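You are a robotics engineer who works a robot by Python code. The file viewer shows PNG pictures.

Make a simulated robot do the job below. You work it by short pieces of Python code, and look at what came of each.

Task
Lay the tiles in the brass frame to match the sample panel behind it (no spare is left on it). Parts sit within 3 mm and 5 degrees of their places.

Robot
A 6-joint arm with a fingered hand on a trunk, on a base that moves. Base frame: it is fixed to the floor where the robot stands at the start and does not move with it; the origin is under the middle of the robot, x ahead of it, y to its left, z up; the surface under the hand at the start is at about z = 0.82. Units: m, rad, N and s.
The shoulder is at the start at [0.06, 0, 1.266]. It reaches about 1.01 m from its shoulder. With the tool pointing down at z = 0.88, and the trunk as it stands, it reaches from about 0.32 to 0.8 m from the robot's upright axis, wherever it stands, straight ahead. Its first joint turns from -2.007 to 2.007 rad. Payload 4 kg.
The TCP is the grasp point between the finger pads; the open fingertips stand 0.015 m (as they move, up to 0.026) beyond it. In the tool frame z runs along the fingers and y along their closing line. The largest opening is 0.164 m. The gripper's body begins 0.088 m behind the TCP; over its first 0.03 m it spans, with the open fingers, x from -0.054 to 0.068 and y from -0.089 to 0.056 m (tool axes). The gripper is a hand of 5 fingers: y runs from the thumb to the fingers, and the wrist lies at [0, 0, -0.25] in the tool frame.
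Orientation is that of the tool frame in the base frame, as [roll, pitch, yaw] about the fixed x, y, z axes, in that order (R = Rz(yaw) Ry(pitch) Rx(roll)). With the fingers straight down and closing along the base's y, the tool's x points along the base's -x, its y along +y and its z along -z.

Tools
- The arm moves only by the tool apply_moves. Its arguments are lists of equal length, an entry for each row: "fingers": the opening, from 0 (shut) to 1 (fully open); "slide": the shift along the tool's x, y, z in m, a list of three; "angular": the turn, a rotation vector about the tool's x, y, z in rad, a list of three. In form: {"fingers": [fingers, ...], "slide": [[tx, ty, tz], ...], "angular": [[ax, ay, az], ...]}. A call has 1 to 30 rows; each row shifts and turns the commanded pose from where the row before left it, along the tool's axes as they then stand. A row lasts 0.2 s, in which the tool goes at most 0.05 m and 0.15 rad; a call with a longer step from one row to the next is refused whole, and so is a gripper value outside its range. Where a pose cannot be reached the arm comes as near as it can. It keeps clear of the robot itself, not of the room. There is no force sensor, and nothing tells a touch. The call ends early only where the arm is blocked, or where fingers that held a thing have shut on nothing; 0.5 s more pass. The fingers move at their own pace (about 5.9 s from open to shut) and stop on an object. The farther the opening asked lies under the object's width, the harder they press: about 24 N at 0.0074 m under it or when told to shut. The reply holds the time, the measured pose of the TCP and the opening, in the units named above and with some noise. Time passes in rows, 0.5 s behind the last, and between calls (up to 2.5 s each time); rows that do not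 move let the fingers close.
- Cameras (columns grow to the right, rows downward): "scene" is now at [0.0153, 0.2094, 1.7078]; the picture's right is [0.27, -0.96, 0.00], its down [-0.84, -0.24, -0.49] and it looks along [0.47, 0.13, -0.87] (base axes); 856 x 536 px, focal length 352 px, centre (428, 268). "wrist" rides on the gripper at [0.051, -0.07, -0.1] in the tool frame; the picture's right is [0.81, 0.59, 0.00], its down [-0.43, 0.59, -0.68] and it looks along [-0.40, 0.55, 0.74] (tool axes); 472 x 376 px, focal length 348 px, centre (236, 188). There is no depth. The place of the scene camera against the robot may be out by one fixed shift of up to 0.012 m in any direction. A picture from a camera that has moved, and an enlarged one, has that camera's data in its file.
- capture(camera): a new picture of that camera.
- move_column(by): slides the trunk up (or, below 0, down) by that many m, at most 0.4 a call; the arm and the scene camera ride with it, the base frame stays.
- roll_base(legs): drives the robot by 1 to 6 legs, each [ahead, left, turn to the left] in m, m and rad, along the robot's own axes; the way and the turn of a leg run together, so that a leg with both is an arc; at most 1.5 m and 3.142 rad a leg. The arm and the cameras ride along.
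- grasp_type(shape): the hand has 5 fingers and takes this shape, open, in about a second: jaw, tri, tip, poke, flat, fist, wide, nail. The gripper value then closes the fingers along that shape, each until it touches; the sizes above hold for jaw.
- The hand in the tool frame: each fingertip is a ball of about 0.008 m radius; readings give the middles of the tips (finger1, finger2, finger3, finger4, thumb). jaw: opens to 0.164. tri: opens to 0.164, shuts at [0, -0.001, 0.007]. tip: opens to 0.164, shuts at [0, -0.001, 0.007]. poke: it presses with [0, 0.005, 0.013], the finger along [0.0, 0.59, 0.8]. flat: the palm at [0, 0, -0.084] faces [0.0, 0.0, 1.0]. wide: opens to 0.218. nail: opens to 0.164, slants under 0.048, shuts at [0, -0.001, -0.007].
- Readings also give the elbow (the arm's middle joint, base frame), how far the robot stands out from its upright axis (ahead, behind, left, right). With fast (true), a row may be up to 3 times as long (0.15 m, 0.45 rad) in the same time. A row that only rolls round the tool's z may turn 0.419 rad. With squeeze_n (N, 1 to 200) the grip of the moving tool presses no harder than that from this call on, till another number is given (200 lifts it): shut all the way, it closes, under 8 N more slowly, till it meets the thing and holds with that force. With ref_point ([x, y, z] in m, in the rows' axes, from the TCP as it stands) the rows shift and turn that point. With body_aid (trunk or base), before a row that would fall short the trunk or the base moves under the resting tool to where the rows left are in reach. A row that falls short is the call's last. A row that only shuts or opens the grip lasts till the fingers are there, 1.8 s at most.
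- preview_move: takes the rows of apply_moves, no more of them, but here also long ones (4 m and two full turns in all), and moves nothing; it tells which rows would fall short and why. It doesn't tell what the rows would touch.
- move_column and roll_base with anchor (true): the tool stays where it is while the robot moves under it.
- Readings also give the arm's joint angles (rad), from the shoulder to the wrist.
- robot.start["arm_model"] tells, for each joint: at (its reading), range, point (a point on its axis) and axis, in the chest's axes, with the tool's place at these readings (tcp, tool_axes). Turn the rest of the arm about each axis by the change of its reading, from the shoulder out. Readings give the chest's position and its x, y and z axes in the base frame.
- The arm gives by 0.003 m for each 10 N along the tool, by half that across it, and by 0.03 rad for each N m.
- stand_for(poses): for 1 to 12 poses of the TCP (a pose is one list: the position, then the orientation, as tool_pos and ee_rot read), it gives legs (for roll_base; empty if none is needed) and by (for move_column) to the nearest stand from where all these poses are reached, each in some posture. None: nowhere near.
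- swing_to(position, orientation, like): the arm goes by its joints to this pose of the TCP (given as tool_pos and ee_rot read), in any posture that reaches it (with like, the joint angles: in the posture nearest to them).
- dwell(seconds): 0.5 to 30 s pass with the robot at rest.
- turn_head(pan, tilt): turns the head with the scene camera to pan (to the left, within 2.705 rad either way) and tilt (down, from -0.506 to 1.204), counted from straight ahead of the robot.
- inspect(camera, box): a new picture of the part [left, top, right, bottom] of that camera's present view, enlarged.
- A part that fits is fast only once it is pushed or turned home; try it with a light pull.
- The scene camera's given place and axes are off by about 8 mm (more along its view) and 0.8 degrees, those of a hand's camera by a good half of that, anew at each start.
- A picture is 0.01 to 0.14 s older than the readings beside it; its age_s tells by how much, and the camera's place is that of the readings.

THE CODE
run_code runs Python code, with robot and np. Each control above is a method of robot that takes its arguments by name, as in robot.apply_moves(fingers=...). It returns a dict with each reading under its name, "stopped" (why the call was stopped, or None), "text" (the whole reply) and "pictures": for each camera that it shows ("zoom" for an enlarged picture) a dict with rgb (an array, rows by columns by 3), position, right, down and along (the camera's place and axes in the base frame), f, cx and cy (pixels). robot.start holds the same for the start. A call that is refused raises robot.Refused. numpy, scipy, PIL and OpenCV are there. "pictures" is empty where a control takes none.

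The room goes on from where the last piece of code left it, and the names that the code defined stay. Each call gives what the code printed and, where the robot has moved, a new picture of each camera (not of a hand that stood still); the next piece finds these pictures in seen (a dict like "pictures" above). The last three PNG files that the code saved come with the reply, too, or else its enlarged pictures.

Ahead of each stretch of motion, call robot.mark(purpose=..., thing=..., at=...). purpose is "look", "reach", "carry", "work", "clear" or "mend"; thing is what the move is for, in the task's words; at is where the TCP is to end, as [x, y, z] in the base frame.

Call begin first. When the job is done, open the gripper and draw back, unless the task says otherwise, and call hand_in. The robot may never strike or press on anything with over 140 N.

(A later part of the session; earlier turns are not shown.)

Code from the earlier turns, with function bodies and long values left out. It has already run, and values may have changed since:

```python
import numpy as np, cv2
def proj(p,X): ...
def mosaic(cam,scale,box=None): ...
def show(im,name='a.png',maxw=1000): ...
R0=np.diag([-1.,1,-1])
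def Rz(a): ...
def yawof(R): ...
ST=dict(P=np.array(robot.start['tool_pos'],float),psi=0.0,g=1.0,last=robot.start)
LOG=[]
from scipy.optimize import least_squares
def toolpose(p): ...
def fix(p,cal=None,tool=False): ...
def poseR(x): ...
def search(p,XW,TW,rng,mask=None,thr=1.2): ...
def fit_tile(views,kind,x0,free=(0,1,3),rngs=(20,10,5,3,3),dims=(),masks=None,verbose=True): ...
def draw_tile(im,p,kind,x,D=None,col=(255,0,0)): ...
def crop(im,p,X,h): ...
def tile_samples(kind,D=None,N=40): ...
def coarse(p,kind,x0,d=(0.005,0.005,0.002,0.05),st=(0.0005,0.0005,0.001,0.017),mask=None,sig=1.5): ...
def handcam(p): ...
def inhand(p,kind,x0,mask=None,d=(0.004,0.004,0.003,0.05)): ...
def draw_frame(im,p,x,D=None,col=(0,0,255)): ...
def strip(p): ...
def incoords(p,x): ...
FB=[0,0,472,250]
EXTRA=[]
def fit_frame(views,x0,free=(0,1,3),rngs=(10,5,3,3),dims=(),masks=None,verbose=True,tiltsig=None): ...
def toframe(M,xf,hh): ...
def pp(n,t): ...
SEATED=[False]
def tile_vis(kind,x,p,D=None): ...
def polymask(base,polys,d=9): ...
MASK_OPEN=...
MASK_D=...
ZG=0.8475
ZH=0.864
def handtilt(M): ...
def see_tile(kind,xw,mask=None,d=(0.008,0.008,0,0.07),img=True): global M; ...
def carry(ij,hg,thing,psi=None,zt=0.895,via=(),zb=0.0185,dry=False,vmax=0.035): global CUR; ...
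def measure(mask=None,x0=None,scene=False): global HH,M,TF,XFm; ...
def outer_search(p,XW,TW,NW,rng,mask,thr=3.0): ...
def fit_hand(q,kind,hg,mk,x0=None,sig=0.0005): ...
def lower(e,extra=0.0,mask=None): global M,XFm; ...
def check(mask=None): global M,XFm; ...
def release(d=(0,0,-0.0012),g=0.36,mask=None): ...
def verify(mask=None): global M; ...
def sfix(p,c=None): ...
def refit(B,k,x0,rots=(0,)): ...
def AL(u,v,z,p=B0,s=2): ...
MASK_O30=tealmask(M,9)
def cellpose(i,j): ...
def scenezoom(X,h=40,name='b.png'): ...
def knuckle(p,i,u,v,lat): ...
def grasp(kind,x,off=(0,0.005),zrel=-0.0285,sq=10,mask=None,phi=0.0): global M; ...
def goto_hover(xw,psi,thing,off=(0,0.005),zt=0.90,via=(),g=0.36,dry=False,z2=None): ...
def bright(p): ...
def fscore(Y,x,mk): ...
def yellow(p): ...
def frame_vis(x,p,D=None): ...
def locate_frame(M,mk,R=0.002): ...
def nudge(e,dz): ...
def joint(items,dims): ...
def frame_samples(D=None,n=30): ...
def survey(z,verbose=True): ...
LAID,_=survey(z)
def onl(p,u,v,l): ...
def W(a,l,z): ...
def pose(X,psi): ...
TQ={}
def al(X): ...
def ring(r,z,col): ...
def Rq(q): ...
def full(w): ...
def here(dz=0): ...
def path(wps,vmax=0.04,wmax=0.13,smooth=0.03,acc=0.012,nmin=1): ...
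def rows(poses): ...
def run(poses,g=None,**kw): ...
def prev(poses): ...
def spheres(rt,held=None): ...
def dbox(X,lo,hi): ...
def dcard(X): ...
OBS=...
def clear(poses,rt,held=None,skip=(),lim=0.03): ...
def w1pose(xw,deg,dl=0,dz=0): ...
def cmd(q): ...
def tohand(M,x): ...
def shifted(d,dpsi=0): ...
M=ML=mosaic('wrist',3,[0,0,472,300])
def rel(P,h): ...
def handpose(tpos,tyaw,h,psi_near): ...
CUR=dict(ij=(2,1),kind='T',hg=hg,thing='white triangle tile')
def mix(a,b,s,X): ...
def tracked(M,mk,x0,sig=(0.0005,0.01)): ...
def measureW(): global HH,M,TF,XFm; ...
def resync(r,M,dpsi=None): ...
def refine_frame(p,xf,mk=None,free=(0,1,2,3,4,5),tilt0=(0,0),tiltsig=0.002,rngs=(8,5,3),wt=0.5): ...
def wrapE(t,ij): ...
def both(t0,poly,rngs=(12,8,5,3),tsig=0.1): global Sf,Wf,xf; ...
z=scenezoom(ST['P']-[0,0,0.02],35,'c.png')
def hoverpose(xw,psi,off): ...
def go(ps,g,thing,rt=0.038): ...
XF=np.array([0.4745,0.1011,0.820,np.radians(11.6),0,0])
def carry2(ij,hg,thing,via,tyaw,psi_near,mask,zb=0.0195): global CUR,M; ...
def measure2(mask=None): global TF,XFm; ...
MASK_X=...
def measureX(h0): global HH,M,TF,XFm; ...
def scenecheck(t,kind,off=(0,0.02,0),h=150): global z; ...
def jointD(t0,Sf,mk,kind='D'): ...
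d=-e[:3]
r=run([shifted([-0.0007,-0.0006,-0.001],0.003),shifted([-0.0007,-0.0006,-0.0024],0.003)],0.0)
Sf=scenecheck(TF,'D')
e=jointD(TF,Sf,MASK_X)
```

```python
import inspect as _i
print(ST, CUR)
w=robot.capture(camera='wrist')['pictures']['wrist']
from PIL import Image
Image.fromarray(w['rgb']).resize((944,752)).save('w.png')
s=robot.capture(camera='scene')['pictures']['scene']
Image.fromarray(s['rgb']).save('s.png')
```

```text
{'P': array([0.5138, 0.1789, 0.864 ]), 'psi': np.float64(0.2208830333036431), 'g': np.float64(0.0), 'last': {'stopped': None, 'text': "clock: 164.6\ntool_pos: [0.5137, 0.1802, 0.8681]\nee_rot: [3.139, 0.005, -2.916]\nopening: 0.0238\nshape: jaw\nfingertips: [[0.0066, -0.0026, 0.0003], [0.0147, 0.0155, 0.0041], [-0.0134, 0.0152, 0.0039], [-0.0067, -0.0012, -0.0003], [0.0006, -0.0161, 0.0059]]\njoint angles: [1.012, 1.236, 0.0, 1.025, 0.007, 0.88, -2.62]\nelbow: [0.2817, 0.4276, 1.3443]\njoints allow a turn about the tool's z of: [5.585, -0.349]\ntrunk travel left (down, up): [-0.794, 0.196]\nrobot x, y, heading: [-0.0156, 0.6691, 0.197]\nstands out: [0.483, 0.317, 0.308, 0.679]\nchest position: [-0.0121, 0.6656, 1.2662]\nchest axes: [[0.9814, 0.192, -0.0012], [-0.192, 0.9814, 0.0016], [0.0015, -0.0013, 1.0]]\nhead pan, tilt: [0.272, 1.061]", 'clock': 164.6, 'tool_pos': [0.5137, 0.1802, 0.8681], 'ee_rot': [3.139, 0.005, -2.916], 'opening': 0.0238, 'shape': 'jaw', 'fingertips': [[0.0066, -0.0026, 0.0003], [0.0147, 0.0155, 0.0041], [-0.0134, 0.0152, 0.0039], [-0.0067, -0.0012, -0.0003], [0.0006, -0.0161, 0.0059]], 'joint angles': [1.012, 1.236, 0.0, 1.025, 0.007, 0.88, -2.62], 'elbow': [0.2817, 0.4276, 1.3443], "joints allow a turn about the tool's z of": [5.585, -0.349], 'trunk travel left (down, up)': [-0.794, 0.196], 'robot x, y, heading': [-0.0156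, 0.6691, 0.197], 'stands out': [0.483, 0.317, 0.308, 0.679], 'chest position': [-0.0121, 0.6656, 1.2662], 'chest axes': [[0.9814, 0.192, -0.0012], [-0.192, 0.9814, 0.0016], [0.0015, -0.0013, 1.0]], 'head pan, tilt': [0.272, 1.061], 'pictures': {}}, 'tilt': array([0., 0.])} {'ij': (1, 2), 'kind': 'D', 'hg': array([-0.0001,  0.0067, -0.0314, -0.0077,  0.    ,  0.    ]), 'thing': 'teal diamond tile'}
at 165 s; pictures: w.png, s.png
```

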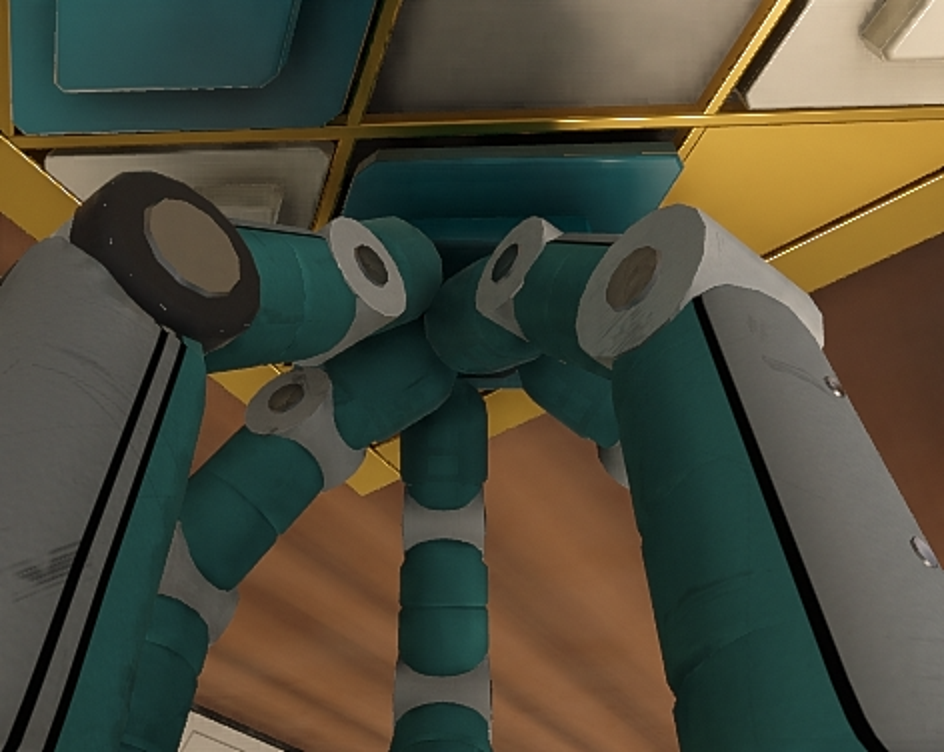

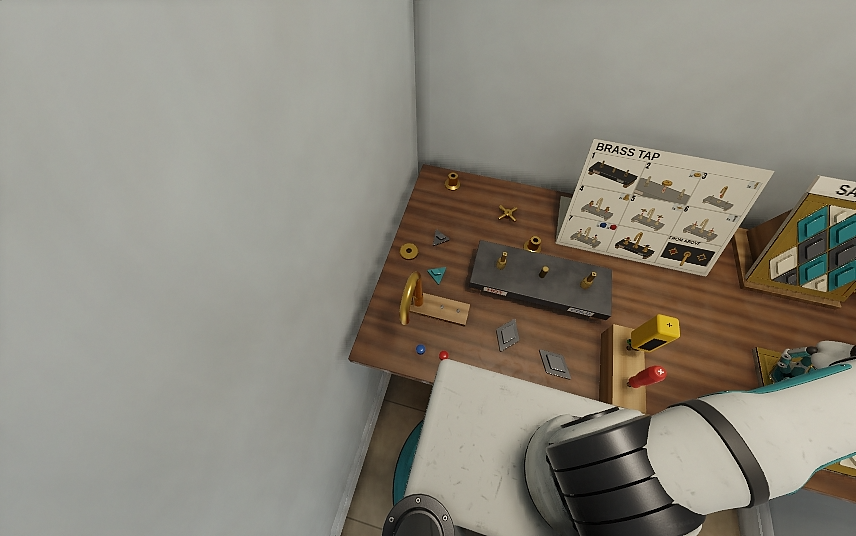

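```python
robot.mark(purpose='carry',thing='teal diamond tile',at=[0.5138,0.1792,0.861])
e=lower(np.array([0.0002,0.0009,0.0061,0,0,0]),0.0005,MASK_X)
print(ST['last']['tool_pos'],ST['P'])
```

```text
t 165.7 stop None pos [0.5138 0.1786 0.8625] cmd [0.5138 0.1779 0.8574] psi 0.2256 cmd 0.2209 zax [ 0.0047  0.0017 -1.    ] open 0.0239
 q [1.012, 1.246, 0.0, 1.016, 0.005, 0.874, -2.618] chest [-0.0124, 0.6658, 1.2663]
[[0.0066, -0.0026, 0.0003], [0.0139, 0.0168, 0.0046], [-0.0134, 0.0159, 0.0045], [-0.0067, -0.0012, -0.0003], [0.0006, -0.0161, 0.0059]]
 scores [114, 115, 113, 114, 114, 113, 114, 75, 114]
 frame [0.4744 0.103  0.8195] ang [11.2   0.02 -0.06] n 131 inl 112 med 0.32 {}
ERR if unmoved in hand mm [-0.26 -0.08  2.43] deg [-0.25  2.19 -2.03]
[0.5138, 0.1786, 0.8625] [0.5138 0.1779 0.8574]
at 166 s; pictures: scene, wrist, a.png
```

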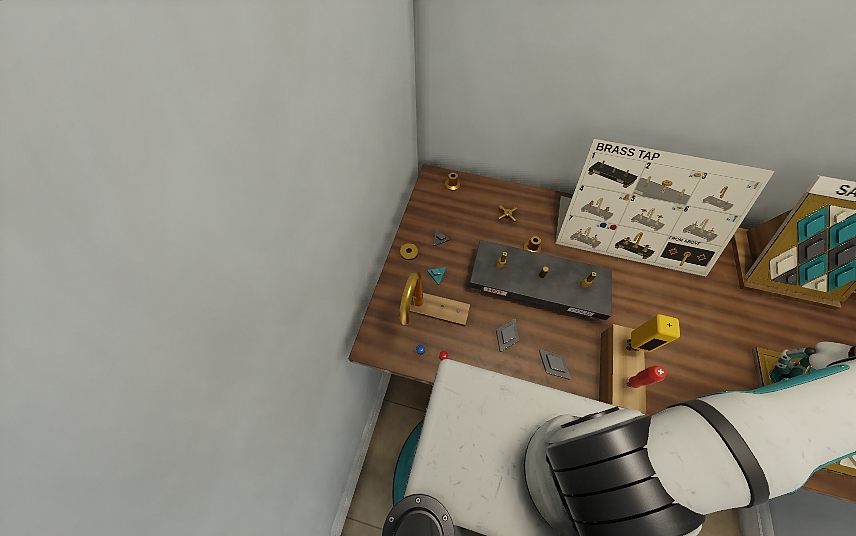

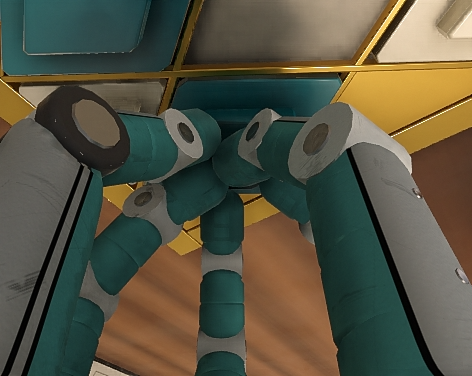

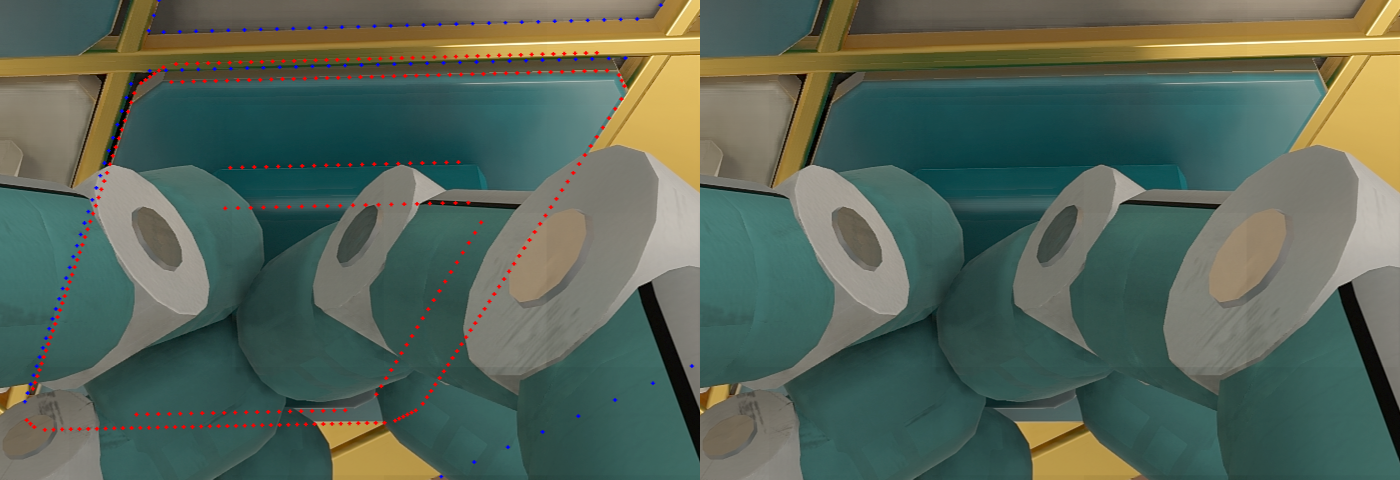

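```python
HH0=HH.copy()
e=measureX(HH0)
```

```text
hand mm [  0.18   3.75 -30.94] deg [-0.3   1.93  1.54]
  by edge {2: (40, -0.0), 3: (8, -0.2), 7: (2, 2.6), 8: (6, 1.6), 10: (6, 0.0), 11: (6, -0.1), 12: (36, -1.6), 18: (4, 1.0), 21: (1, 4.2), 22: (13, 2.5), 30: (1, -2.3), 32: (6, 1.9)}
 scores [116, 76, 116, 116, 76, 116, 116, 77, 94]
 frame [0.4744 0.103  0.8195] ang [11.18  0.02 -0.07] n 133 inl 115 med 0.35 {}
ERR ribs mm [-0.24  0.13  2.34] deg [1.28 1.91 1.33]
 frame+ n 98/216 med 0.54 mm [474.84 102.76 820.1 ] deg [11.63 -0.11 -0.04]
ERR mm [-0.07 -0.04  1.9 ] deg [0.83 2.03 1.27]
at 166 s; pictures: a.png
```

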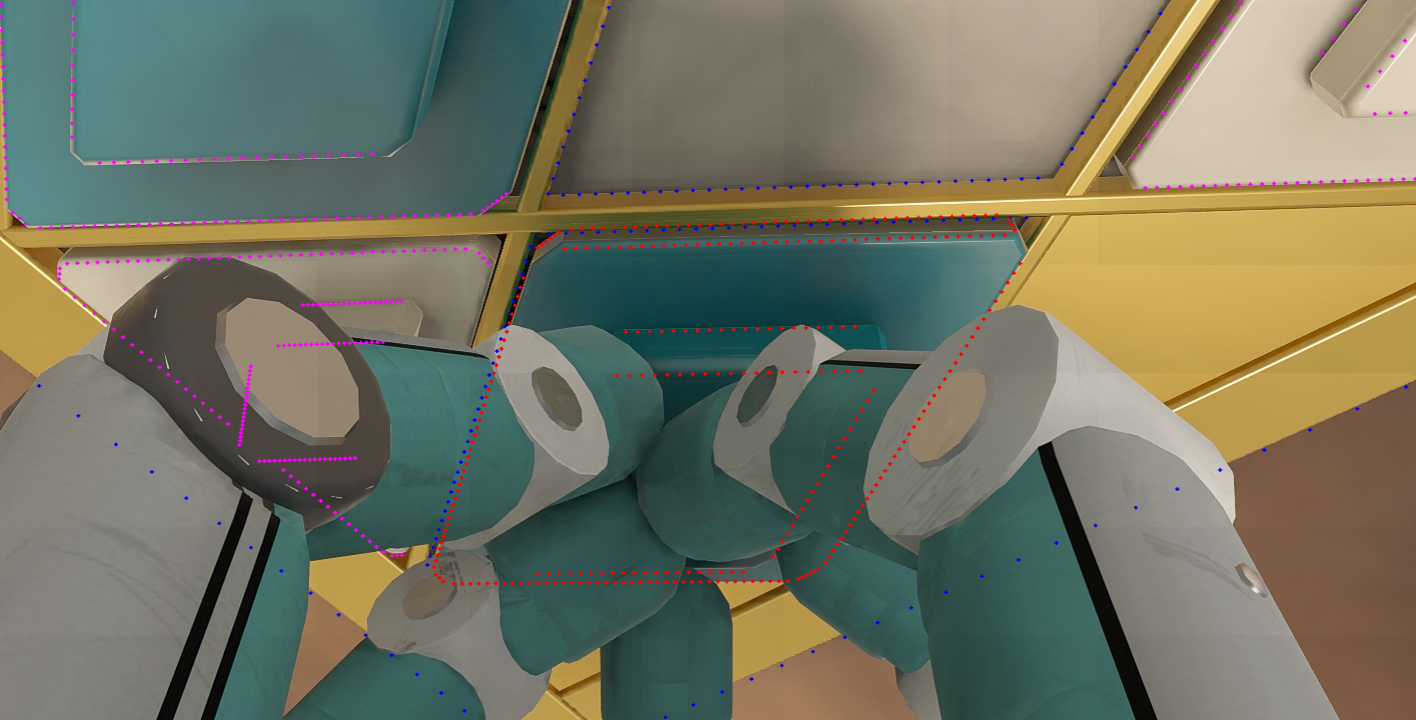

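```python
z=scenezoom(np.array([0.5138,0.185,0.835]),h=36)
for k in range(1,len(LOG)):
    P,psi,r=LOG[k]
    if P[2]<0.862 and P[2]>0.852: print(k,P.round(4),r['tool_pos'],r['opening'])
```

```text
2 [0.5098 0.3183 0.86  ] [0.5093, 0.3193, 0.8595] 0.0591
10 [0.406  0.1521 0.8615] [0.4054, 0.1537, 0.8616] 0.027
11 [0.4062 0.1526 0.8597] [0.4048, 0.1538, 0.8611] 0.0584
15 [0.422  0.0845 0.8596] [0.4221, 0.0857, 0.8619] 0.0288
16 [0.422  0.0845 0.8584] [0.4219, 0.0862, 0.8601] 0.0584
20 [0.5333 0.1091 0.8592] [0.5324, 0.1095, 0.8613] 0.0275
21 [0.533  0.1091 0.8586] [0.5325, 0.111, 0.8592] 0.05
25 [0.3945 0.0465 0.86  ] [0.3937, 0.0501, 0.8608] 0.0127
26 [0.3946 0.0464 0.8596] [0.3933, 0.0482, 0.8609] 0.0257
30 [0.4834 0.0628 0.8598] [0.4837, 0.0636, 0.8607] 0.0261
31 [0.4835 0.0622 0.8593] [0.483, 0.0628, 0.8596] 0.0486
37 [0.566  0.0827 0.8597] [0.5671, 0.0821, 0.8614] 0.012
38 [0.566  0.0828 0.858 ] [0.5651, 0.0837, 0.8566] 0.0261
42 [0.5419 0.0388 0.8593] [0.5412, 0.0394, 0.8604] 0.0276
43 [0.5418 0.0392 0.858 ] [0.5409, 0.0397, 0.8587] 0.0489
47 [0.4353 0.0169 0.8595] [0.4345, 0.018, 0.8622] 0.0263
48 [0.4349 0.0167 0.8585] [0.434, 0.0186, 0.859] 0.0489
51 [0.702  0.8408 0.8571] [0.7046, 0.8412, 0.8591] 0.0266
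56 [0.5523 0.1561 0.8605] [0.5519, 0.1553, 0.865] 0.0132
57 [0.5504 0.1565 0.8602] [0.5505, 0.156, 0.8625] 0.0142
58 [0.5504 0.1565 0.8602] [0.5504, 0.156, 0.8622] 0.0254
65 [0.5138 0.1779 0.8574] [0.5138, 0.1786, 0.8625] 0.0239
at 166 s; pictures: b.png
```

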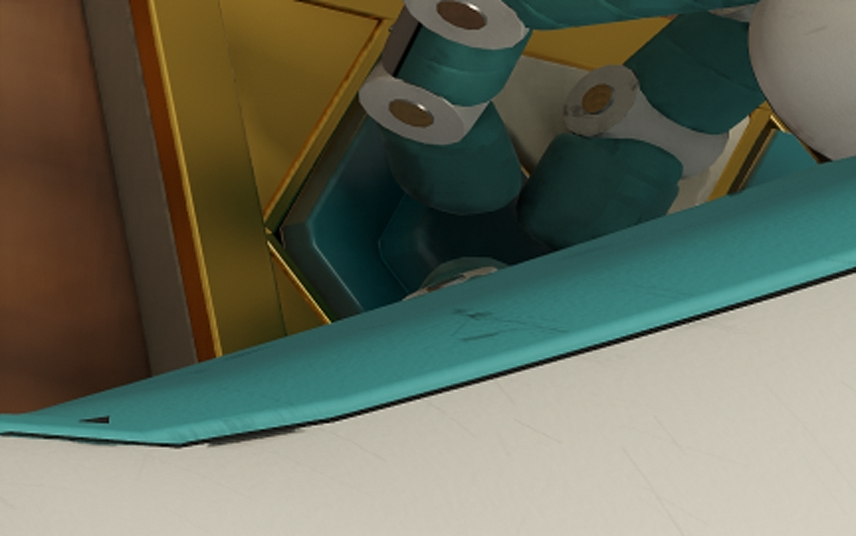

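```python
def zz(box,name,gam=0.6):
    z=robot.inspect(camera='wrist',box=box)['pictures']['zoom']
    im=np.clip(255*(z['rgb']/255.)**gam,0,255).astype(np.uint8)
    return im
a=zz([135,60,215,124],'');b=zz([295,50,375,114],'');c=zz([205,160,285,224],'')
print(a.shape)
Image.fromarray(np.hstack([a,b,c])).save('a.png')
```

```text
(376, 472, 3)
at 166 s; pictures: a.png
```

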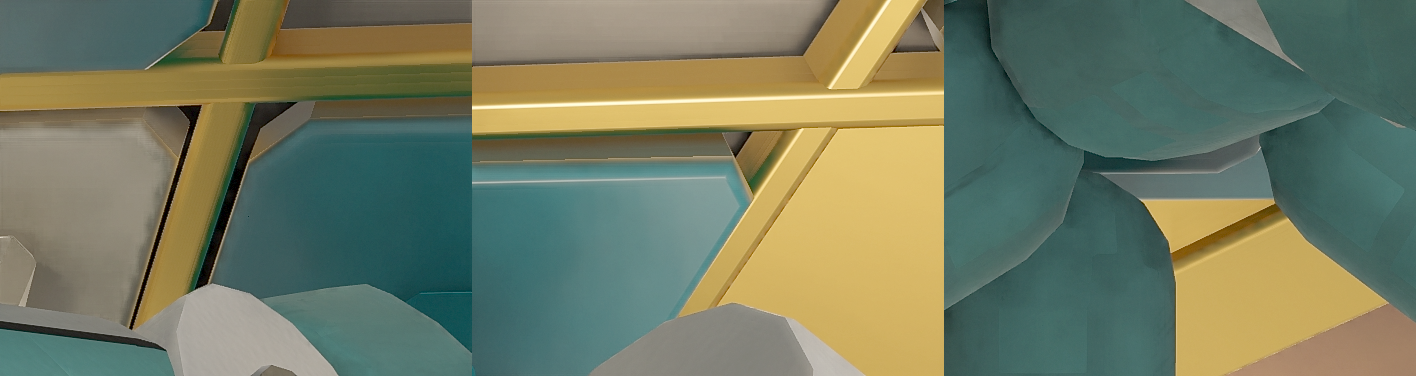

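```python
robot.mark(purpose='clear',thing='teal diamond tile',at=[0.5138,0.1786,0.861])
release((0,0,0),g=0.30,mask=MASK_O30)
z=scenezoom(np.array([0.5138,0.185,0.835]),h=36)
```

```text
t 167.2 stop None pos [0.5125 0.1793 0.8591] cmd [0.5138 0.1779 0.8574] psi 0.2256 cmd 0.2209 zax [ 0.0043  0.0036 -1.    ] open 0.0498
 q [1.014, 1.253, 0.0, 1.011, 0.007, 0.876, -2.62] chest [-0.0122, 0.6657, 1.2662]
 scores [62, 43, 62, 62, 21, 62, 62, 21, 62]
 frame [0.475  0.104  0.8206] ang [11.48 -0.01  0.06] n 89 inl 89 med 0.09 {}
 fit D [0.0545 0.0703 0.01  ] ang [-0.03  0.    0.  ] n 155 inl 152 med 0.36 {}
 fit D [0.0546 0.0705 0.0098] ang [0. 0. 0.] n 156 inl 153 med 0.35 {}
 fit D [0.0546 0.0704 0.0098] ang [-0.04 -0.13 -0.08] n 156 inl 152 med 0.33 {}
at 167 s; pictures: scene, wrist, a.png, b.png
```

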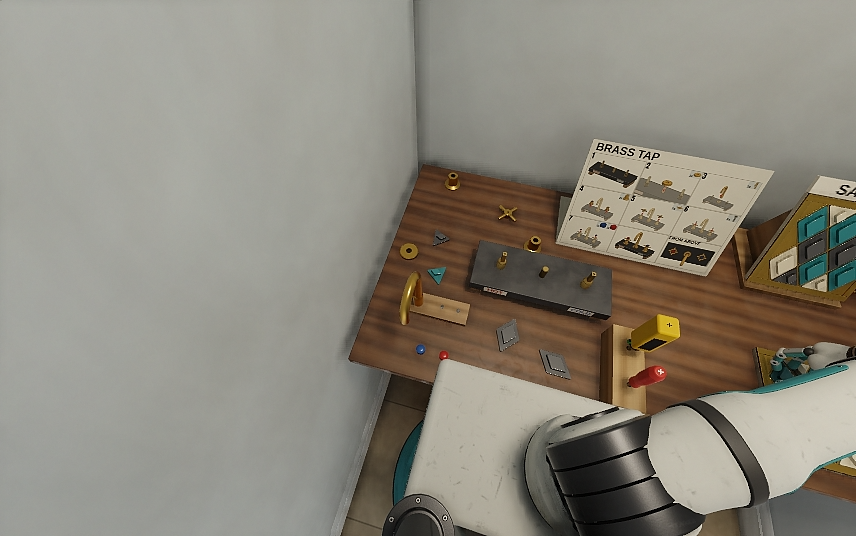

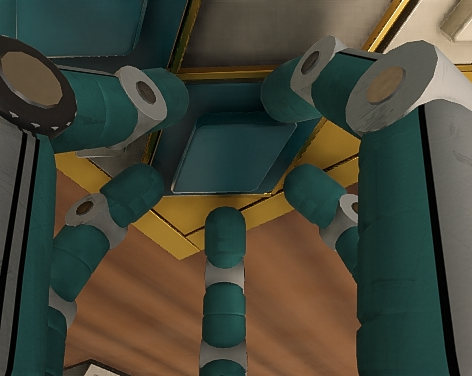

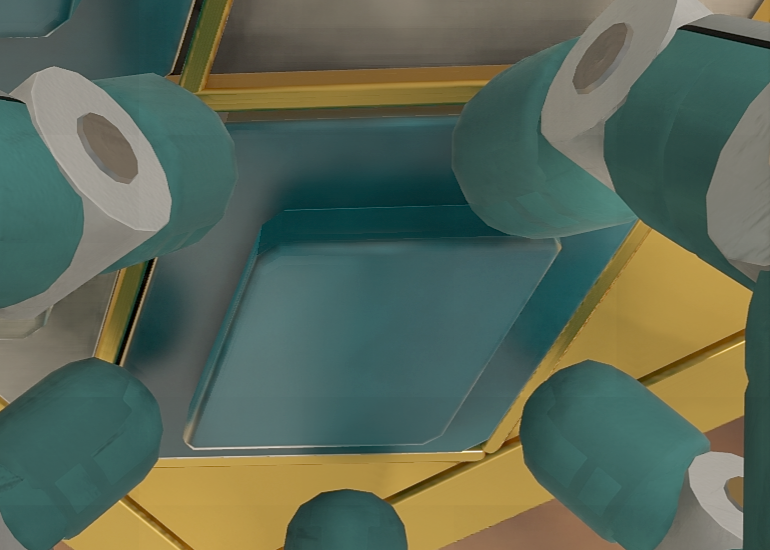

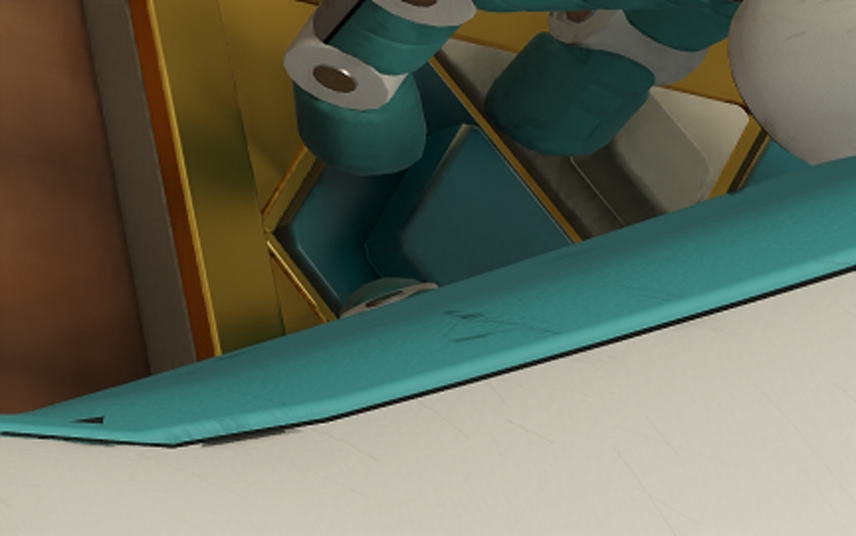

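```python
LAID[(1,2)]=np.array([0.0546,0.0704,0.0100,0,0,0]);print(cellpose(1,2),LAID)
print(OBS); print(TQ); print(ZH,ZG)
xw=TQ['G1'];a=np.array(here());t=hoverpose(xw,xw[3],(0,0.005))
ps=path([mix(a,t,0,np.r_[a[:2],0.91]),mix(a,t,0.3,W(0.675,0.40,0.985)),mix(a,t,0.6,W(0.675,0.62,0.995)),mix(a,t,0.95,W(0.50,0.725,0.985)),mix(a,t,1,np.r_[t[:2],0.915]),t],vmax=0.046,acc=0.012,smooth=0.08)
print(len(ps),clear(ps,0.038,lim=0.06));print(prev(ps)[:300])
```

```text
[0.055 0.07  0.01  0.    0.    0.   ] {(-1, 2): array([-0.0556,  0.0703,  0.01  , -0.0011,  0.    ,  0.    ]), (-1, 0): array([-0.0547, -0.0002,  0.01  ,  0.0065,  0.    ,  0.    ]), (1, 0): array([ 0.0554, -0.0001,  0.01  , -0.0031,  0.    ,  0.    ]), (-2, -1): array([-0.0876, -0.0341,  0.01  , -0.0013,  0.    ,  0.    ]), (0, -1): array([ 0.0003, -0.0348,  0.01  , -0.0032,  0.    ,  0.    ]), (2, -1): array([ 0.0878, -0.0344,  0.01  ,  3.1446,  0.    ,  0.    ]), (1, -2): array([ 0.0556, -0.0703,  0.01  ,  0.0022,  0.    ,  0.    ]), (-1, -2): array([-0.0543, -0.0697,  0.01  ,  0.    ,  0.    ,  0.    ]), (2, 1): array([0.0873, 0.0352, 0.01  , 3.1446, 0.    , 0.    ]), (1, 2): array([0.0546, 0.0704, 0.01  , 0.    , 0.    , 0.    ])}
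{'card': <function dcard at 0x7f4dcf2074c0>, 'tap': <function <lambda> at 0x7f4dcf207740>, 'stemR': <function <lambda> at 0x7f4dcf2071a0>, 'stemL': <function <lambda> at 0x7f4dcf2077e0>, 'pin': <function <lambda> at 0x7f4dcf207880>, 'yellow': <function <lambda> at 0x7f4dcf207100>, 'red': <function <lambda> at 0x7f4dcf206200>, 'block': <function <lambda> at 0x7f4dce93fec0>, 'sleeve2': <function <lambda> at 0x7f4dce93e980>, 'sleeve1': <function <lambda> at 0x7f4dce93cfe0>, 'cross': <function <lambda> at 0x7f4dce93f920>, 'spout': <function <lambda> at 0x7f4dce93fe20>, 'wallL': <function <lambda> at 0x7f4dce93f4c0>, 'wallB': <function <lambda> at 0x7f4dce93e480>, 'sample': <function <lambda> at 0x7f4dce93fb00>, 'frame': <function <lambda> at 0x7f4dce93ff60>}
{'T1': array([ 0.6187,  1.1337,  0.8182, -0.862 ,  0.    ,  0.    ]), 'G1': array([ 0.3243,  0.8094,  0.8182, -0.0294,  0.    ,  0.    ]), 'G2': array([0.306 , 0.6793, 0.8182, 1.1969, 0.    , 0.    ]), 'g1': array([ 0.5164,  1.0922,  0.8182, -1.2674,  0.    ,  0.    ]), 't1': array([0.4021, 1.0535, 0.8182, 1.6416, 0.    , 0.    ]), 'w1': array([0.7032, 0.8376, 0.8182, 1.8063, 0.    , 0.    ])}
0.864 0.8475
24 {'frame': (11.0, 0), 'stemR': (32.3, 0), 'tap': (39.3, 0)}
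every row is in reach
fingertips at the last pose, as now bent (base frame): [[0.291, 0.796, 0.859], [0.305, 0.831, 0.859], [0.343, 0.83, 0.859], [0.355, 0.794, 0.859], [0.322, 0.773, 0.86]]
at 167 s; pictures: scene, wrist
```

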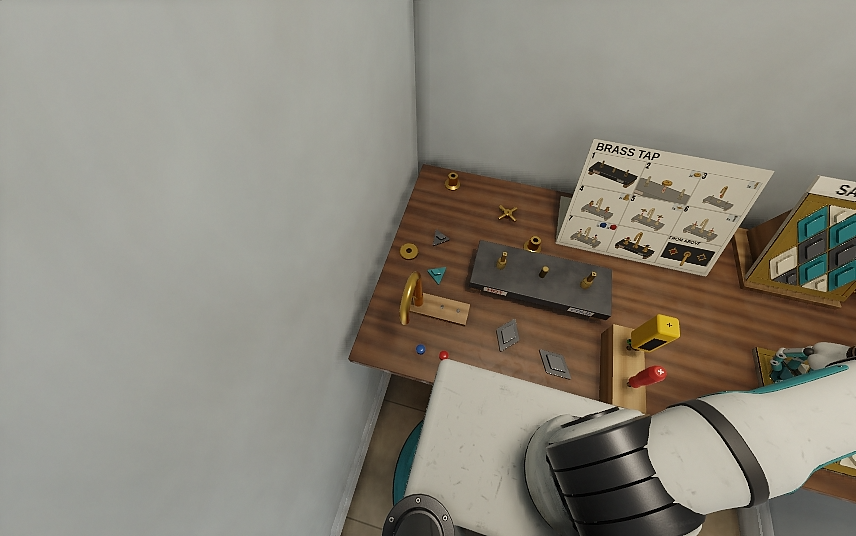

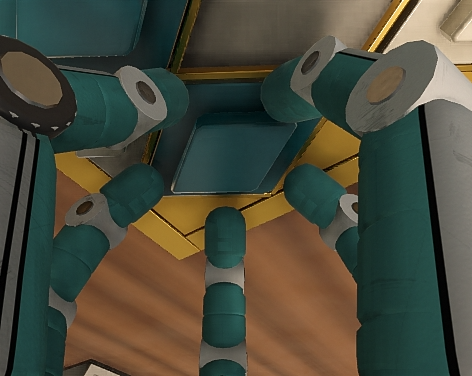

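```python
z=scenezoom(np.r_[xw[:2],0.83],h=50)
Z=sfix(z);im=bright(z)
for k in ('G1','G2'): draw_tile(im,Z,'D',TQ[k])
show(im,'b.png')
ps=path([mix(a,t,0,np.r_[a[:2],0.91]),mix(a,t,0.3,W(0.66,0.38,0.99)),mix(a,t,0.6,W(0.66,0.60,1.0)),mix(a,t,0.95,W(0.50,0.72,0.975)),mix(a,t,1,np.r_[t[:2],0.915]),t],vmax=0.046,acc=0.012,smooth=0.08)
print(len(ps),clear(ps,0.038,lim=0.09))
```

```text
24 {'frame': (10.8, 0), 'yellow': (60.6, 4), 'stemR': (36.8, 0), 'pin': (60.5, 0), 'stemL': (73.5, 0), 'tap': (39.3, 0)}
at 167 s; pictures: b.png
```

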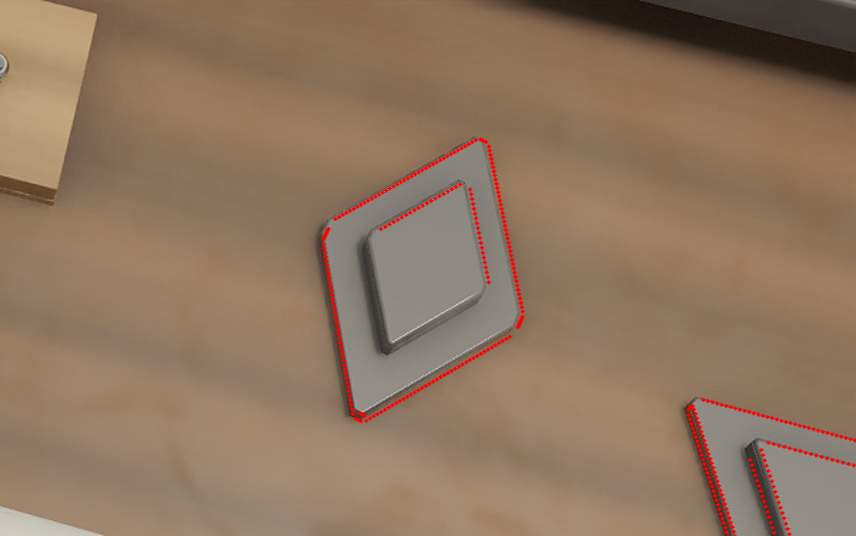

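```python
r=go(ps,0.36,'grey diamond tile');x=see_tile('D',xw)
```

```text
24 every row is in reach
 {'frame': (10.8, 0), 'stemR': (36.8, 0), 'tap': (39.3, 0)}
t 172.5 stop None pos [0.3213 0.8059 0.8674] cmd [0.3241 0.8044 0.864 ] psi -0.0246 cmd -0.0294 zax [ 0.002  -0.0016 -1.    ] open 0.0587
 q [-0.237, 0.66, 0.0, 2.438, -0.016, 0.04, -1.101] chest [-0.0125, 0.6693, 1.2655]
 fit D [ 0.0006  0.0016 -0.0458] ang [-1.65  0.02  0.07] n 190 inl 114 med 0.98 {}
 fit D [ 0.0014  0.0036 -0.0491] ang [-0.18  0.02  0.07] n 224 inl 198 med 0.30 {}
at 172 s; pictures: scene, wrist, a.png
```

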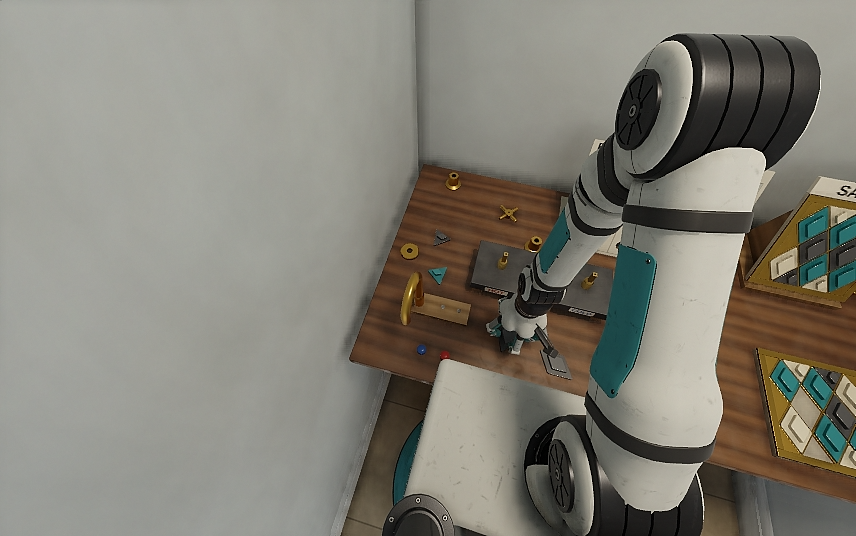

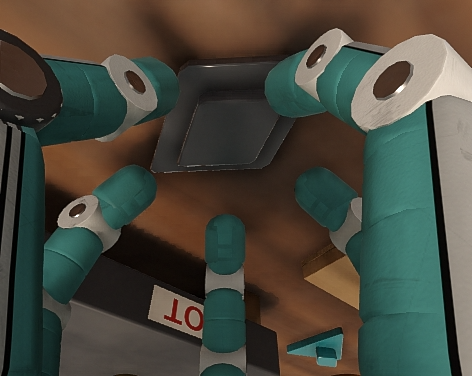

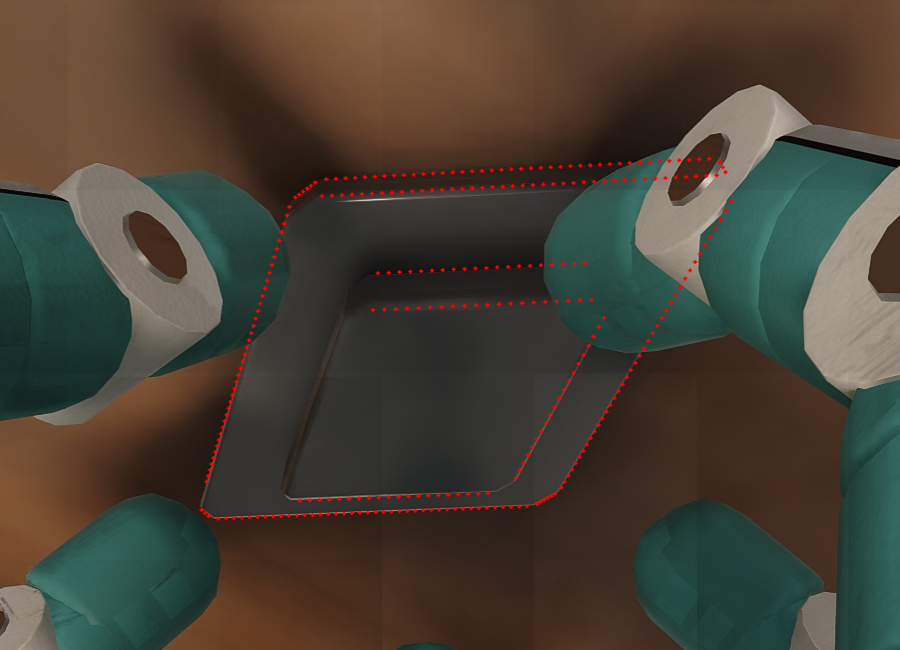

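```python
am=robot.start['arm_model'];print(am if len(str(am))<2500 else str(am)[:2500])
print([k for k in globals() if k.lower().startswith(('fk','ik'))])
```

```text
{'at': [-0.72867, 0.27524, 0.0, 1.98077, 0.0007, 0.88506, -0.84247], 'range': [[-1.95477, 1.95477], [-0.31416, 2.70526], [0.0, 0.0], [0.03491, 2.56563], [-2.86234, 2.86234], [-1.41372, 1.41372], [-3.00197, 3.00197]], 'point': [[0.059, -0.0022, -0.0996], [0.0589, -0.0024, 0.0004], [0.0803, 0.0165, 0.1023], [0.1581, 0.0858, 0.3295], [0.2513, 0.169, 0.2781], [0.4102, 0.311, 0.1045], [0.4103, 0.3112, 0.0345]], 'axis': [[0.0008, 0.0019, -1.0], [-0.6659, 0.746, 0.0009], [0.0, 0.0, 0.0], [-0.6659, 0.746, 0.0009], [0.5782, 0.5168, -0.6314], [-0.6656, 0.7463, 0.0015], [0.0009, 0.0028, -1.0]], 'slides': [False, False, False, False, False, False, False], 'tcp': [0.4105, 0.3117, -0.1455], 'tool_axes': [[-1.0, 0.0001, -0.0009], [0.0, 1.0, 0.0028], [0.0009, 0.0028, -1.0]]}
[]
at 172 s; pictures: none, as the robot has not moved
```

```python
from scipy.spatial.transform import Rotation as Rot
def fk(q):
    p=np.array(am['tcp']);R=np.array(am['tool_axes']).T
    for j in range(6,-1,-1):
        ax=np.array(am['axis'][j])
        if np.linalg.norm(ax)<0.5: continue
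        Rj=Rot.from_rotvec(ax/np.linalg.norm(ax)*(q[j]-am['at'][j])).as_matrix();c=np.array(am['point'][j])
        p=c+Rj@(p-c);R=Rj@R
    return p,R
q0=np.array(r['joint angles']);p0,R0_=fk(q0);print(p0,R0_)
def ik(p,R,q):
    idx=[0,1,3,4,5,6]
    def f(y):
        qq=q.copy();qq[idx]=y;pp_,RR=fk(qq);return np.r_[pp_-p,0.3*Rot.from_matrix(RR@R.T).as_rotvec()]
    so=least_squares(f,q[idx]);qq=q.copy();qq[idx]=so.x;return qq,so.cost
q=q0.copy()
for dz in (0,-0.005,-0.01,-0.015,-0.0206,-0.025):
    q,c=ik(p0+[0.001,-0.0015,dz],R0_,q);print(dz,q.round(3),c)
```

```text
[ 0.3553  0.0697 -0.3966] [[-0.9766  0.2151  0.0046]
 [ 0.2152  0.9766  0.0022]
 [-0.004   0.0031 -1.    ]]
0 [-0.231  0.66   0.     2.436 -0.015  0.041 -1.108] 4.918649882291259e-21
-0.005 [-0.231  0.678  0.     2.43  -0.02   0.03  -1.102] 2.4514866232655382e-26
-0.01 [-0.231  0.695  0.     2.423 -0.032  0.019 -1.091] 4.347643826354113e-24
-0.015 [-0.231  0.713  0.     2.416 -0.07   0.009 -1.052] 3.9404842619736255e-20
-0.0206 [-0.231  0.732  0.     2.408  0.22  -0.003 -1.342] 1.5238248589662399e-18
-0.025 [-0.231  0.748  0.     2.402  0.053 -0.012 -1.176] 1.623254186562844e-27
at 172 s; pictures: none, as the robot has not moved
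```

```python
rad=np.array([np.cos(0.197+0.231),np.sin(0.197+0.231)])
for tl in ([0.012,0],[0,0.012]): print(tl,(Rq(np.r_[0,0,0,ST['psi'],tl]))[:,2])
```

```text
[0.012, 0] [ 0.      0.012  -0.9999]
[0, 0.012] [-0.012   0.     -0.9999]
at 172 s; pictures: none, as the robot has not moved
```

```python
def target(x,off,zrel,phi=0.0):
    psi=ST['psi']+(x[3]-phi+np.pi)%(2*np.pi)-np.pi;Rt=toolpose(M)[1]@R0;Rt=Rz(ST['psi']-yawof(toolpose(M)[1]))@Rt
    return ST['P']+Rt@x[:3]-Rz(psi)@[off[0],off[1],zrel],psi
t,psi=target(x,(0,0.0048),-0.0285);z0=ST['P'][2];tl=0.011*np.array([-rad[1],rad[0]])
ps=[[t[0],t[1],z0+(t[2]-z0)*s,psi,*(tl*min(1,s*1.3))] for s in (0.2,0.55,0.85,1.0)]
txt=prev(ps);assert txt.startswith('every'),txt
r=run(ps,0.36)
M=mosaic('wrist',3,FB);q=handcam(M);mk=MASK_OPEN[:750]
x2=coarse(q,'D',np.r_[0,0.0048,-0.029,0,handtilt(M)],d=(0.003,0.003,0.002,0.03),mask=mk);x2=fit_tile([q],'D',x2,free=(0,1,2,3),rngs=(6,4,3),masks=[mk])
show(draw_tile(bright(M),q,'D',x2)[:700,250:1150],'a.png')
```

```text
t 174.2 stop None pos [0.3243 0.8028 0.8461] cmd [0.3255 0.8032 0.8434] psi -0.0316 cmd -0.0325 zax [-0.0092 -0.0063 -0.9999] open 0.0587
 q [-0.223, 0.738, 0.0, 2.398, -0.065, 0.014, -1.056] chest [-0.0124, 0.6693, 1.2655]
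 fit D [-0.0008  0.0063 -0.0281] ang [ 0.28  0.27 -0.42] n 239 inl 219 med 0.31 {}
at 174 s; pictures: scene, wrist, a.png
```

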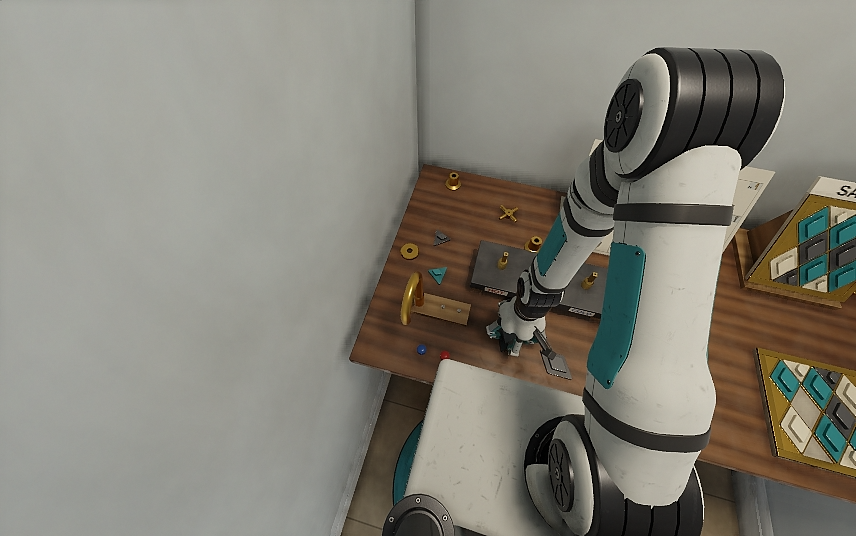

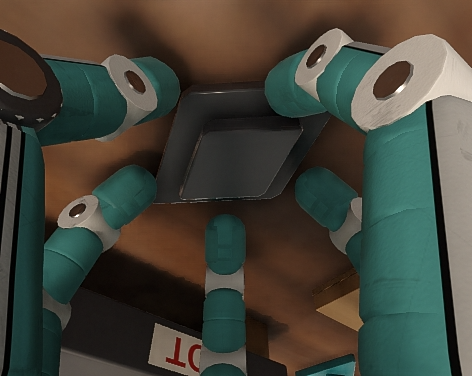

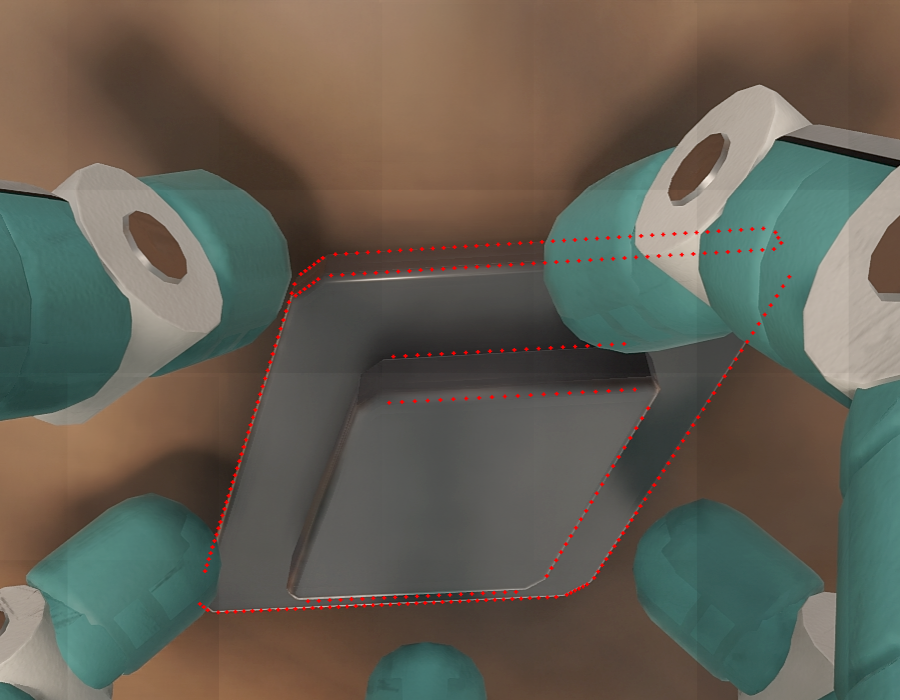

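```python
p=np.array(here());p[:3]+=Rz(ST['psi'])@[-0.0006,0.0012,0]
r=run([p,p],[0.36,0.0],squeeze_n=10);print(r['fingertips'])
M=mosaic('wrist',3,FB);mk=MASK_D[:750]
hg,h6,q=inhand(M,'D',[0,0.005,-0.030,0],mk,d=(0.003,0.003,0.002,0.05))
show(draw_tile(bright(M),q,'D',hg)[100:700,350:1100],'a.png')
```

```text
t 176.7 stop None pos [0.3236 0.8048 0.8474] cmd [0.3249 0.8044 0.8434] psi -0.0326 cmd -0.0325 zax [-0.0062 -0.0064 -1.    ] open 0.0296
 q [-0.229, 0.735, 0.0, 2.402, -0.07, 0.012, -1.047] chest [-0.013, 0.6692, 1.2657]
[[0.0169, -0.0089, 0.004], [0.0138, 0.0185, 0.0047], [-0.0126, 0.0188, 0.0049], [-0.0173, -0.0094, 0.0043], [0.0004, -0.013, 0.003]]
 fit D [ 0.     0.006 -0.029] ang [0.34 0.   0.  ] n 105 inl 96 med 0.32 {}
 fit D [ 0.0002  0.0062 -0.0294] ang [ 0.35  0.51 -0.19] n 109 inl 103 med 0.28 {}
at 177 s; pictures: scene, wrist, a.png
```

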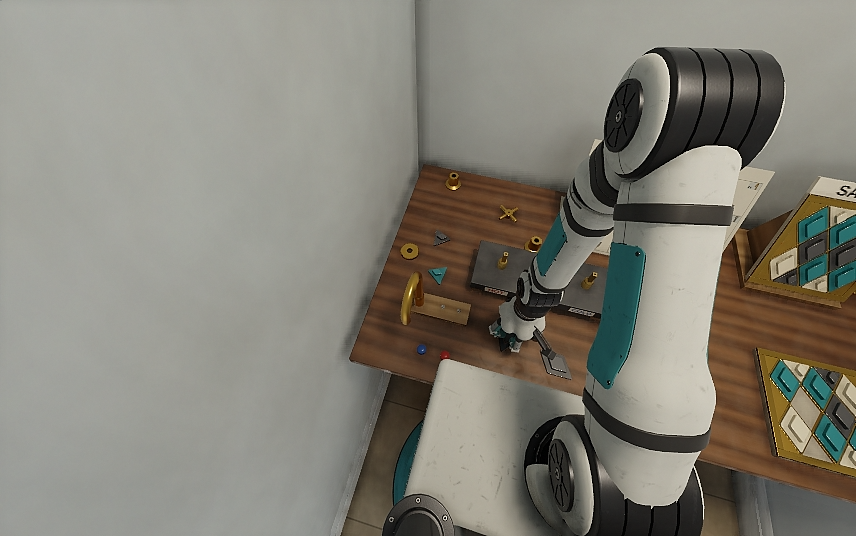

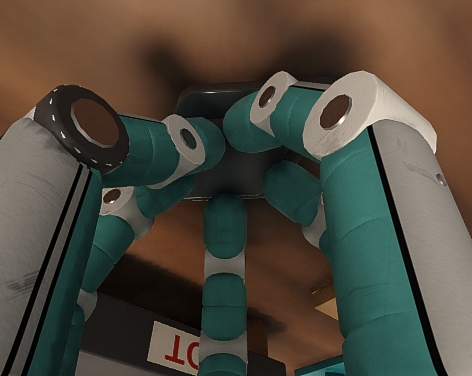

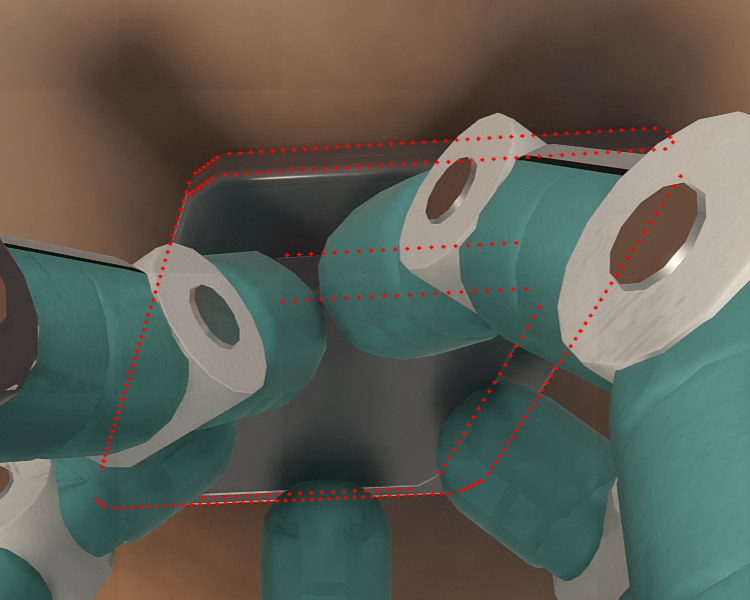

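```python
for k in range(len(LOG)):
    P,psi,rr=LOG[k]
    if 0.02<rr['opening']<0.035 and abs(rr['fingertips'][0][2]-0.007)>0.001: print(k,P.round(3),rr['opening'],(np.array(rr['fingertips'])*1000).round(1).tolist())
```

```text
7 [0.489 0.312 0.844] 0.0281 [[16.4, -9.0, 5.7], [12.6, 18.0, 4.8], [-13.4, 18.0, 6.0], [-17.8, -9.6, 5.2], [-0.4, -14.1, 3.9]]
8 [0.489 0.312 0.866] 0.0273 [[16.5, -9.1, 5.0], [12.3, 18.5, 6.4], [-12.9, 18.7, 6.4], [-17.1, -8.5, 4.9], [-0.3, -14.3, 3.2]]
9 [0.405 0.153 0.869] 0.0273 [[16.5, -9.1, 5.0], [12.3, 18.5, 6.4], [-12.9, 18.7, 6.4], [-17.1, -8.5, 4.9], [-0.3, -14.3, 3.2]]
10 [0.406 0.152 0.862] 0.027 [[16.5, -9.1, 5.0], [12.3, 18.5, 6.4], [-12.9, 18.7, 6.4], [-17.1, -8.5, 4.9], [-0.3, -12.9, 3.6]]
14 [0.421 0.086 0.868] 0.0287 [[17.5, -9.2, 4.9], [13.3, 18.7, 4.6], [-11.7, 18.1, 5.5], [-18.4, -9.3, 4.7], [-0.4, -14.4, 2.8]]
15 [0.422 0.085 0.86 ] 0.0288 [[18.3, -9.4, 5.2], [13.1, 17.3, 5.8], [-11.7, 18.1, 5.5], [-16.3, -8.9, 4.5], [-0.4, -14.4, 2.8]]
18 [0.661 0.252 0.846] 0.0293 [[20.6, -10.2, 5.6], [14.4, 18.8, 5.3], [-11.3, 15.8, 4.6], [-17.0, -8.4, 6.4], [-0.6, -15.9, 3.2]]
19 [0.533 0.108 0.869] 0.0275 [[20.6, -10.6, 5.0], [14.2, 20.6, 6.0], [-10.3, 16.5, 5.6], [-13.3, -9.0, 4.9], [0.8, -15.1, 3.0]]
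20 [0.533 0.109 0.859] 0.0275 [[20.6, -10.6, 5.0], [14.2, 20.6, 6.0], [-10.6, 16.3, 5.0], [-13.3, -9.0, 4.9], [0.1, -14.3, 4.1]]
29 [0.484 0.061 0.869] 0.0261 [[16.4, -9.0, 4.3], [14.3, 19.2, 6.0], [-13.1, 18.2, 5.6], [-15.9, -7.7, 4.7], [-0.6, -12.5, 3.6]]
30 [0.483 0.063 0.86 ] 0.0261 [[16.7, -9.9, 5.7], [15.4, 18.8, 4.8], [-12.9, 18.3, 5.4], [-15.9, -8.7, 4.9], [-0.6, -12.5, 3.6]]
40 [0.709 0.061 0.846] 0.0292 [[20.8, -8.1, 4.8], [12.8, 17.4, 5.0], [-12.8, 17.5, 5.0], [-21.2, -8.3, 5.0], [0.2, -15.4, 3.4]]
41 [0.542 0.038 0.869] 0.0279 [[16.6, -9.4, 3.7], [13.1, 17.9, 6.8], [-13.1, 20.1, 4.8], [-17.6, -10.5, 4.0], [-0.3, -14.7, 3.7]]
42 [0.542 0.039 0.859] 0.0276 [[16.6, -9.4, 3.7], [13.0, 17.9, 5.0], [-13.1, 20.1, 4.8], [-17.6, -10.5, 4.0], [-0.3, -14.7, 3.7]]
46 [0.435 0.017 0.869] 0.0267 [[17.0, -9.3, 4.7], [13.6, 17.8, 5.8], [-13.1, 18.1, 6.1], [-16.7, -8.8, 4.1], [-0.5, -14.1, 3.3]]
47 [0.435 0.017 0.859] 0.0263 [[17.0, -9.3, 4.7], [13.6, 17.8, 5.8], [-13.1, 17.3, 6.2], [-16.8, -10.6, 4.9], [0.8, -14.0, 4.5]]
60 [0.615 1.129 0.845] 0.025 [[17.7, -7.5, 5.7], [15.3, 19.2, 5.1], [-12.6, 18.1, 6.1], [-16.5, -8.1, 6.1], [0.1, -13.1, 3.4]]
61 [0.615 1.129 0.865] 0.0243 [[13.9, -8.6, 4.7], [13.7, 19.7, 6.0], [-13.1, 18.1, 6.0], [-14.2, -7.3, 5.4], [-0.3, -10.4, 3.2]]
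62 [0.516 0.174 0.87 ] 0.0238 [[6.6, -2.6, 0.3], [14.7, 15.5, 4.1], [-13.4, 15.2, 3.9], [-6.7, -1.2, -0.3], [0.6, -16.1, 5.9]]
63 [0.514 0.18  0.866] 0.0238 [[6.6, -2.6, 0.3], [14.7, 15.5, 4.1], [-13.4, 15.2, 3.9], [-6.7, -1.2, -0.3], [0.6, -16.1, 5.9]]
64 [0.514 0.179 0.864] 0.0238 [[6.6, -2.6, 0.3], [14.7, 15.5, 4.1], [-13.4, 15.2, 3.9], [-6.7, -1.2, -0.3], [0.6, -16.1, 5.9]]
65 [0.514 0.178 0.857] 0.0239 [[6.6, -2.6, 0.3], [13.9, 16.8, 4.6], [-13.4, 15.9, 4.5], [-6.7, -1.2, -0.3], [0.6, -16.1, 5.9]]
69 [0.325 0.804 0.843] 0.0296 [[16.9, -8.9, 4.0], [13.8, 18.5, 4.7], [-12.6, 18.8, 4.9], [-17.3, -9.4, 4.3], [0.4, -13.0, 3.0]]
at 177 s; pictures: none, as the robot has not moved
```

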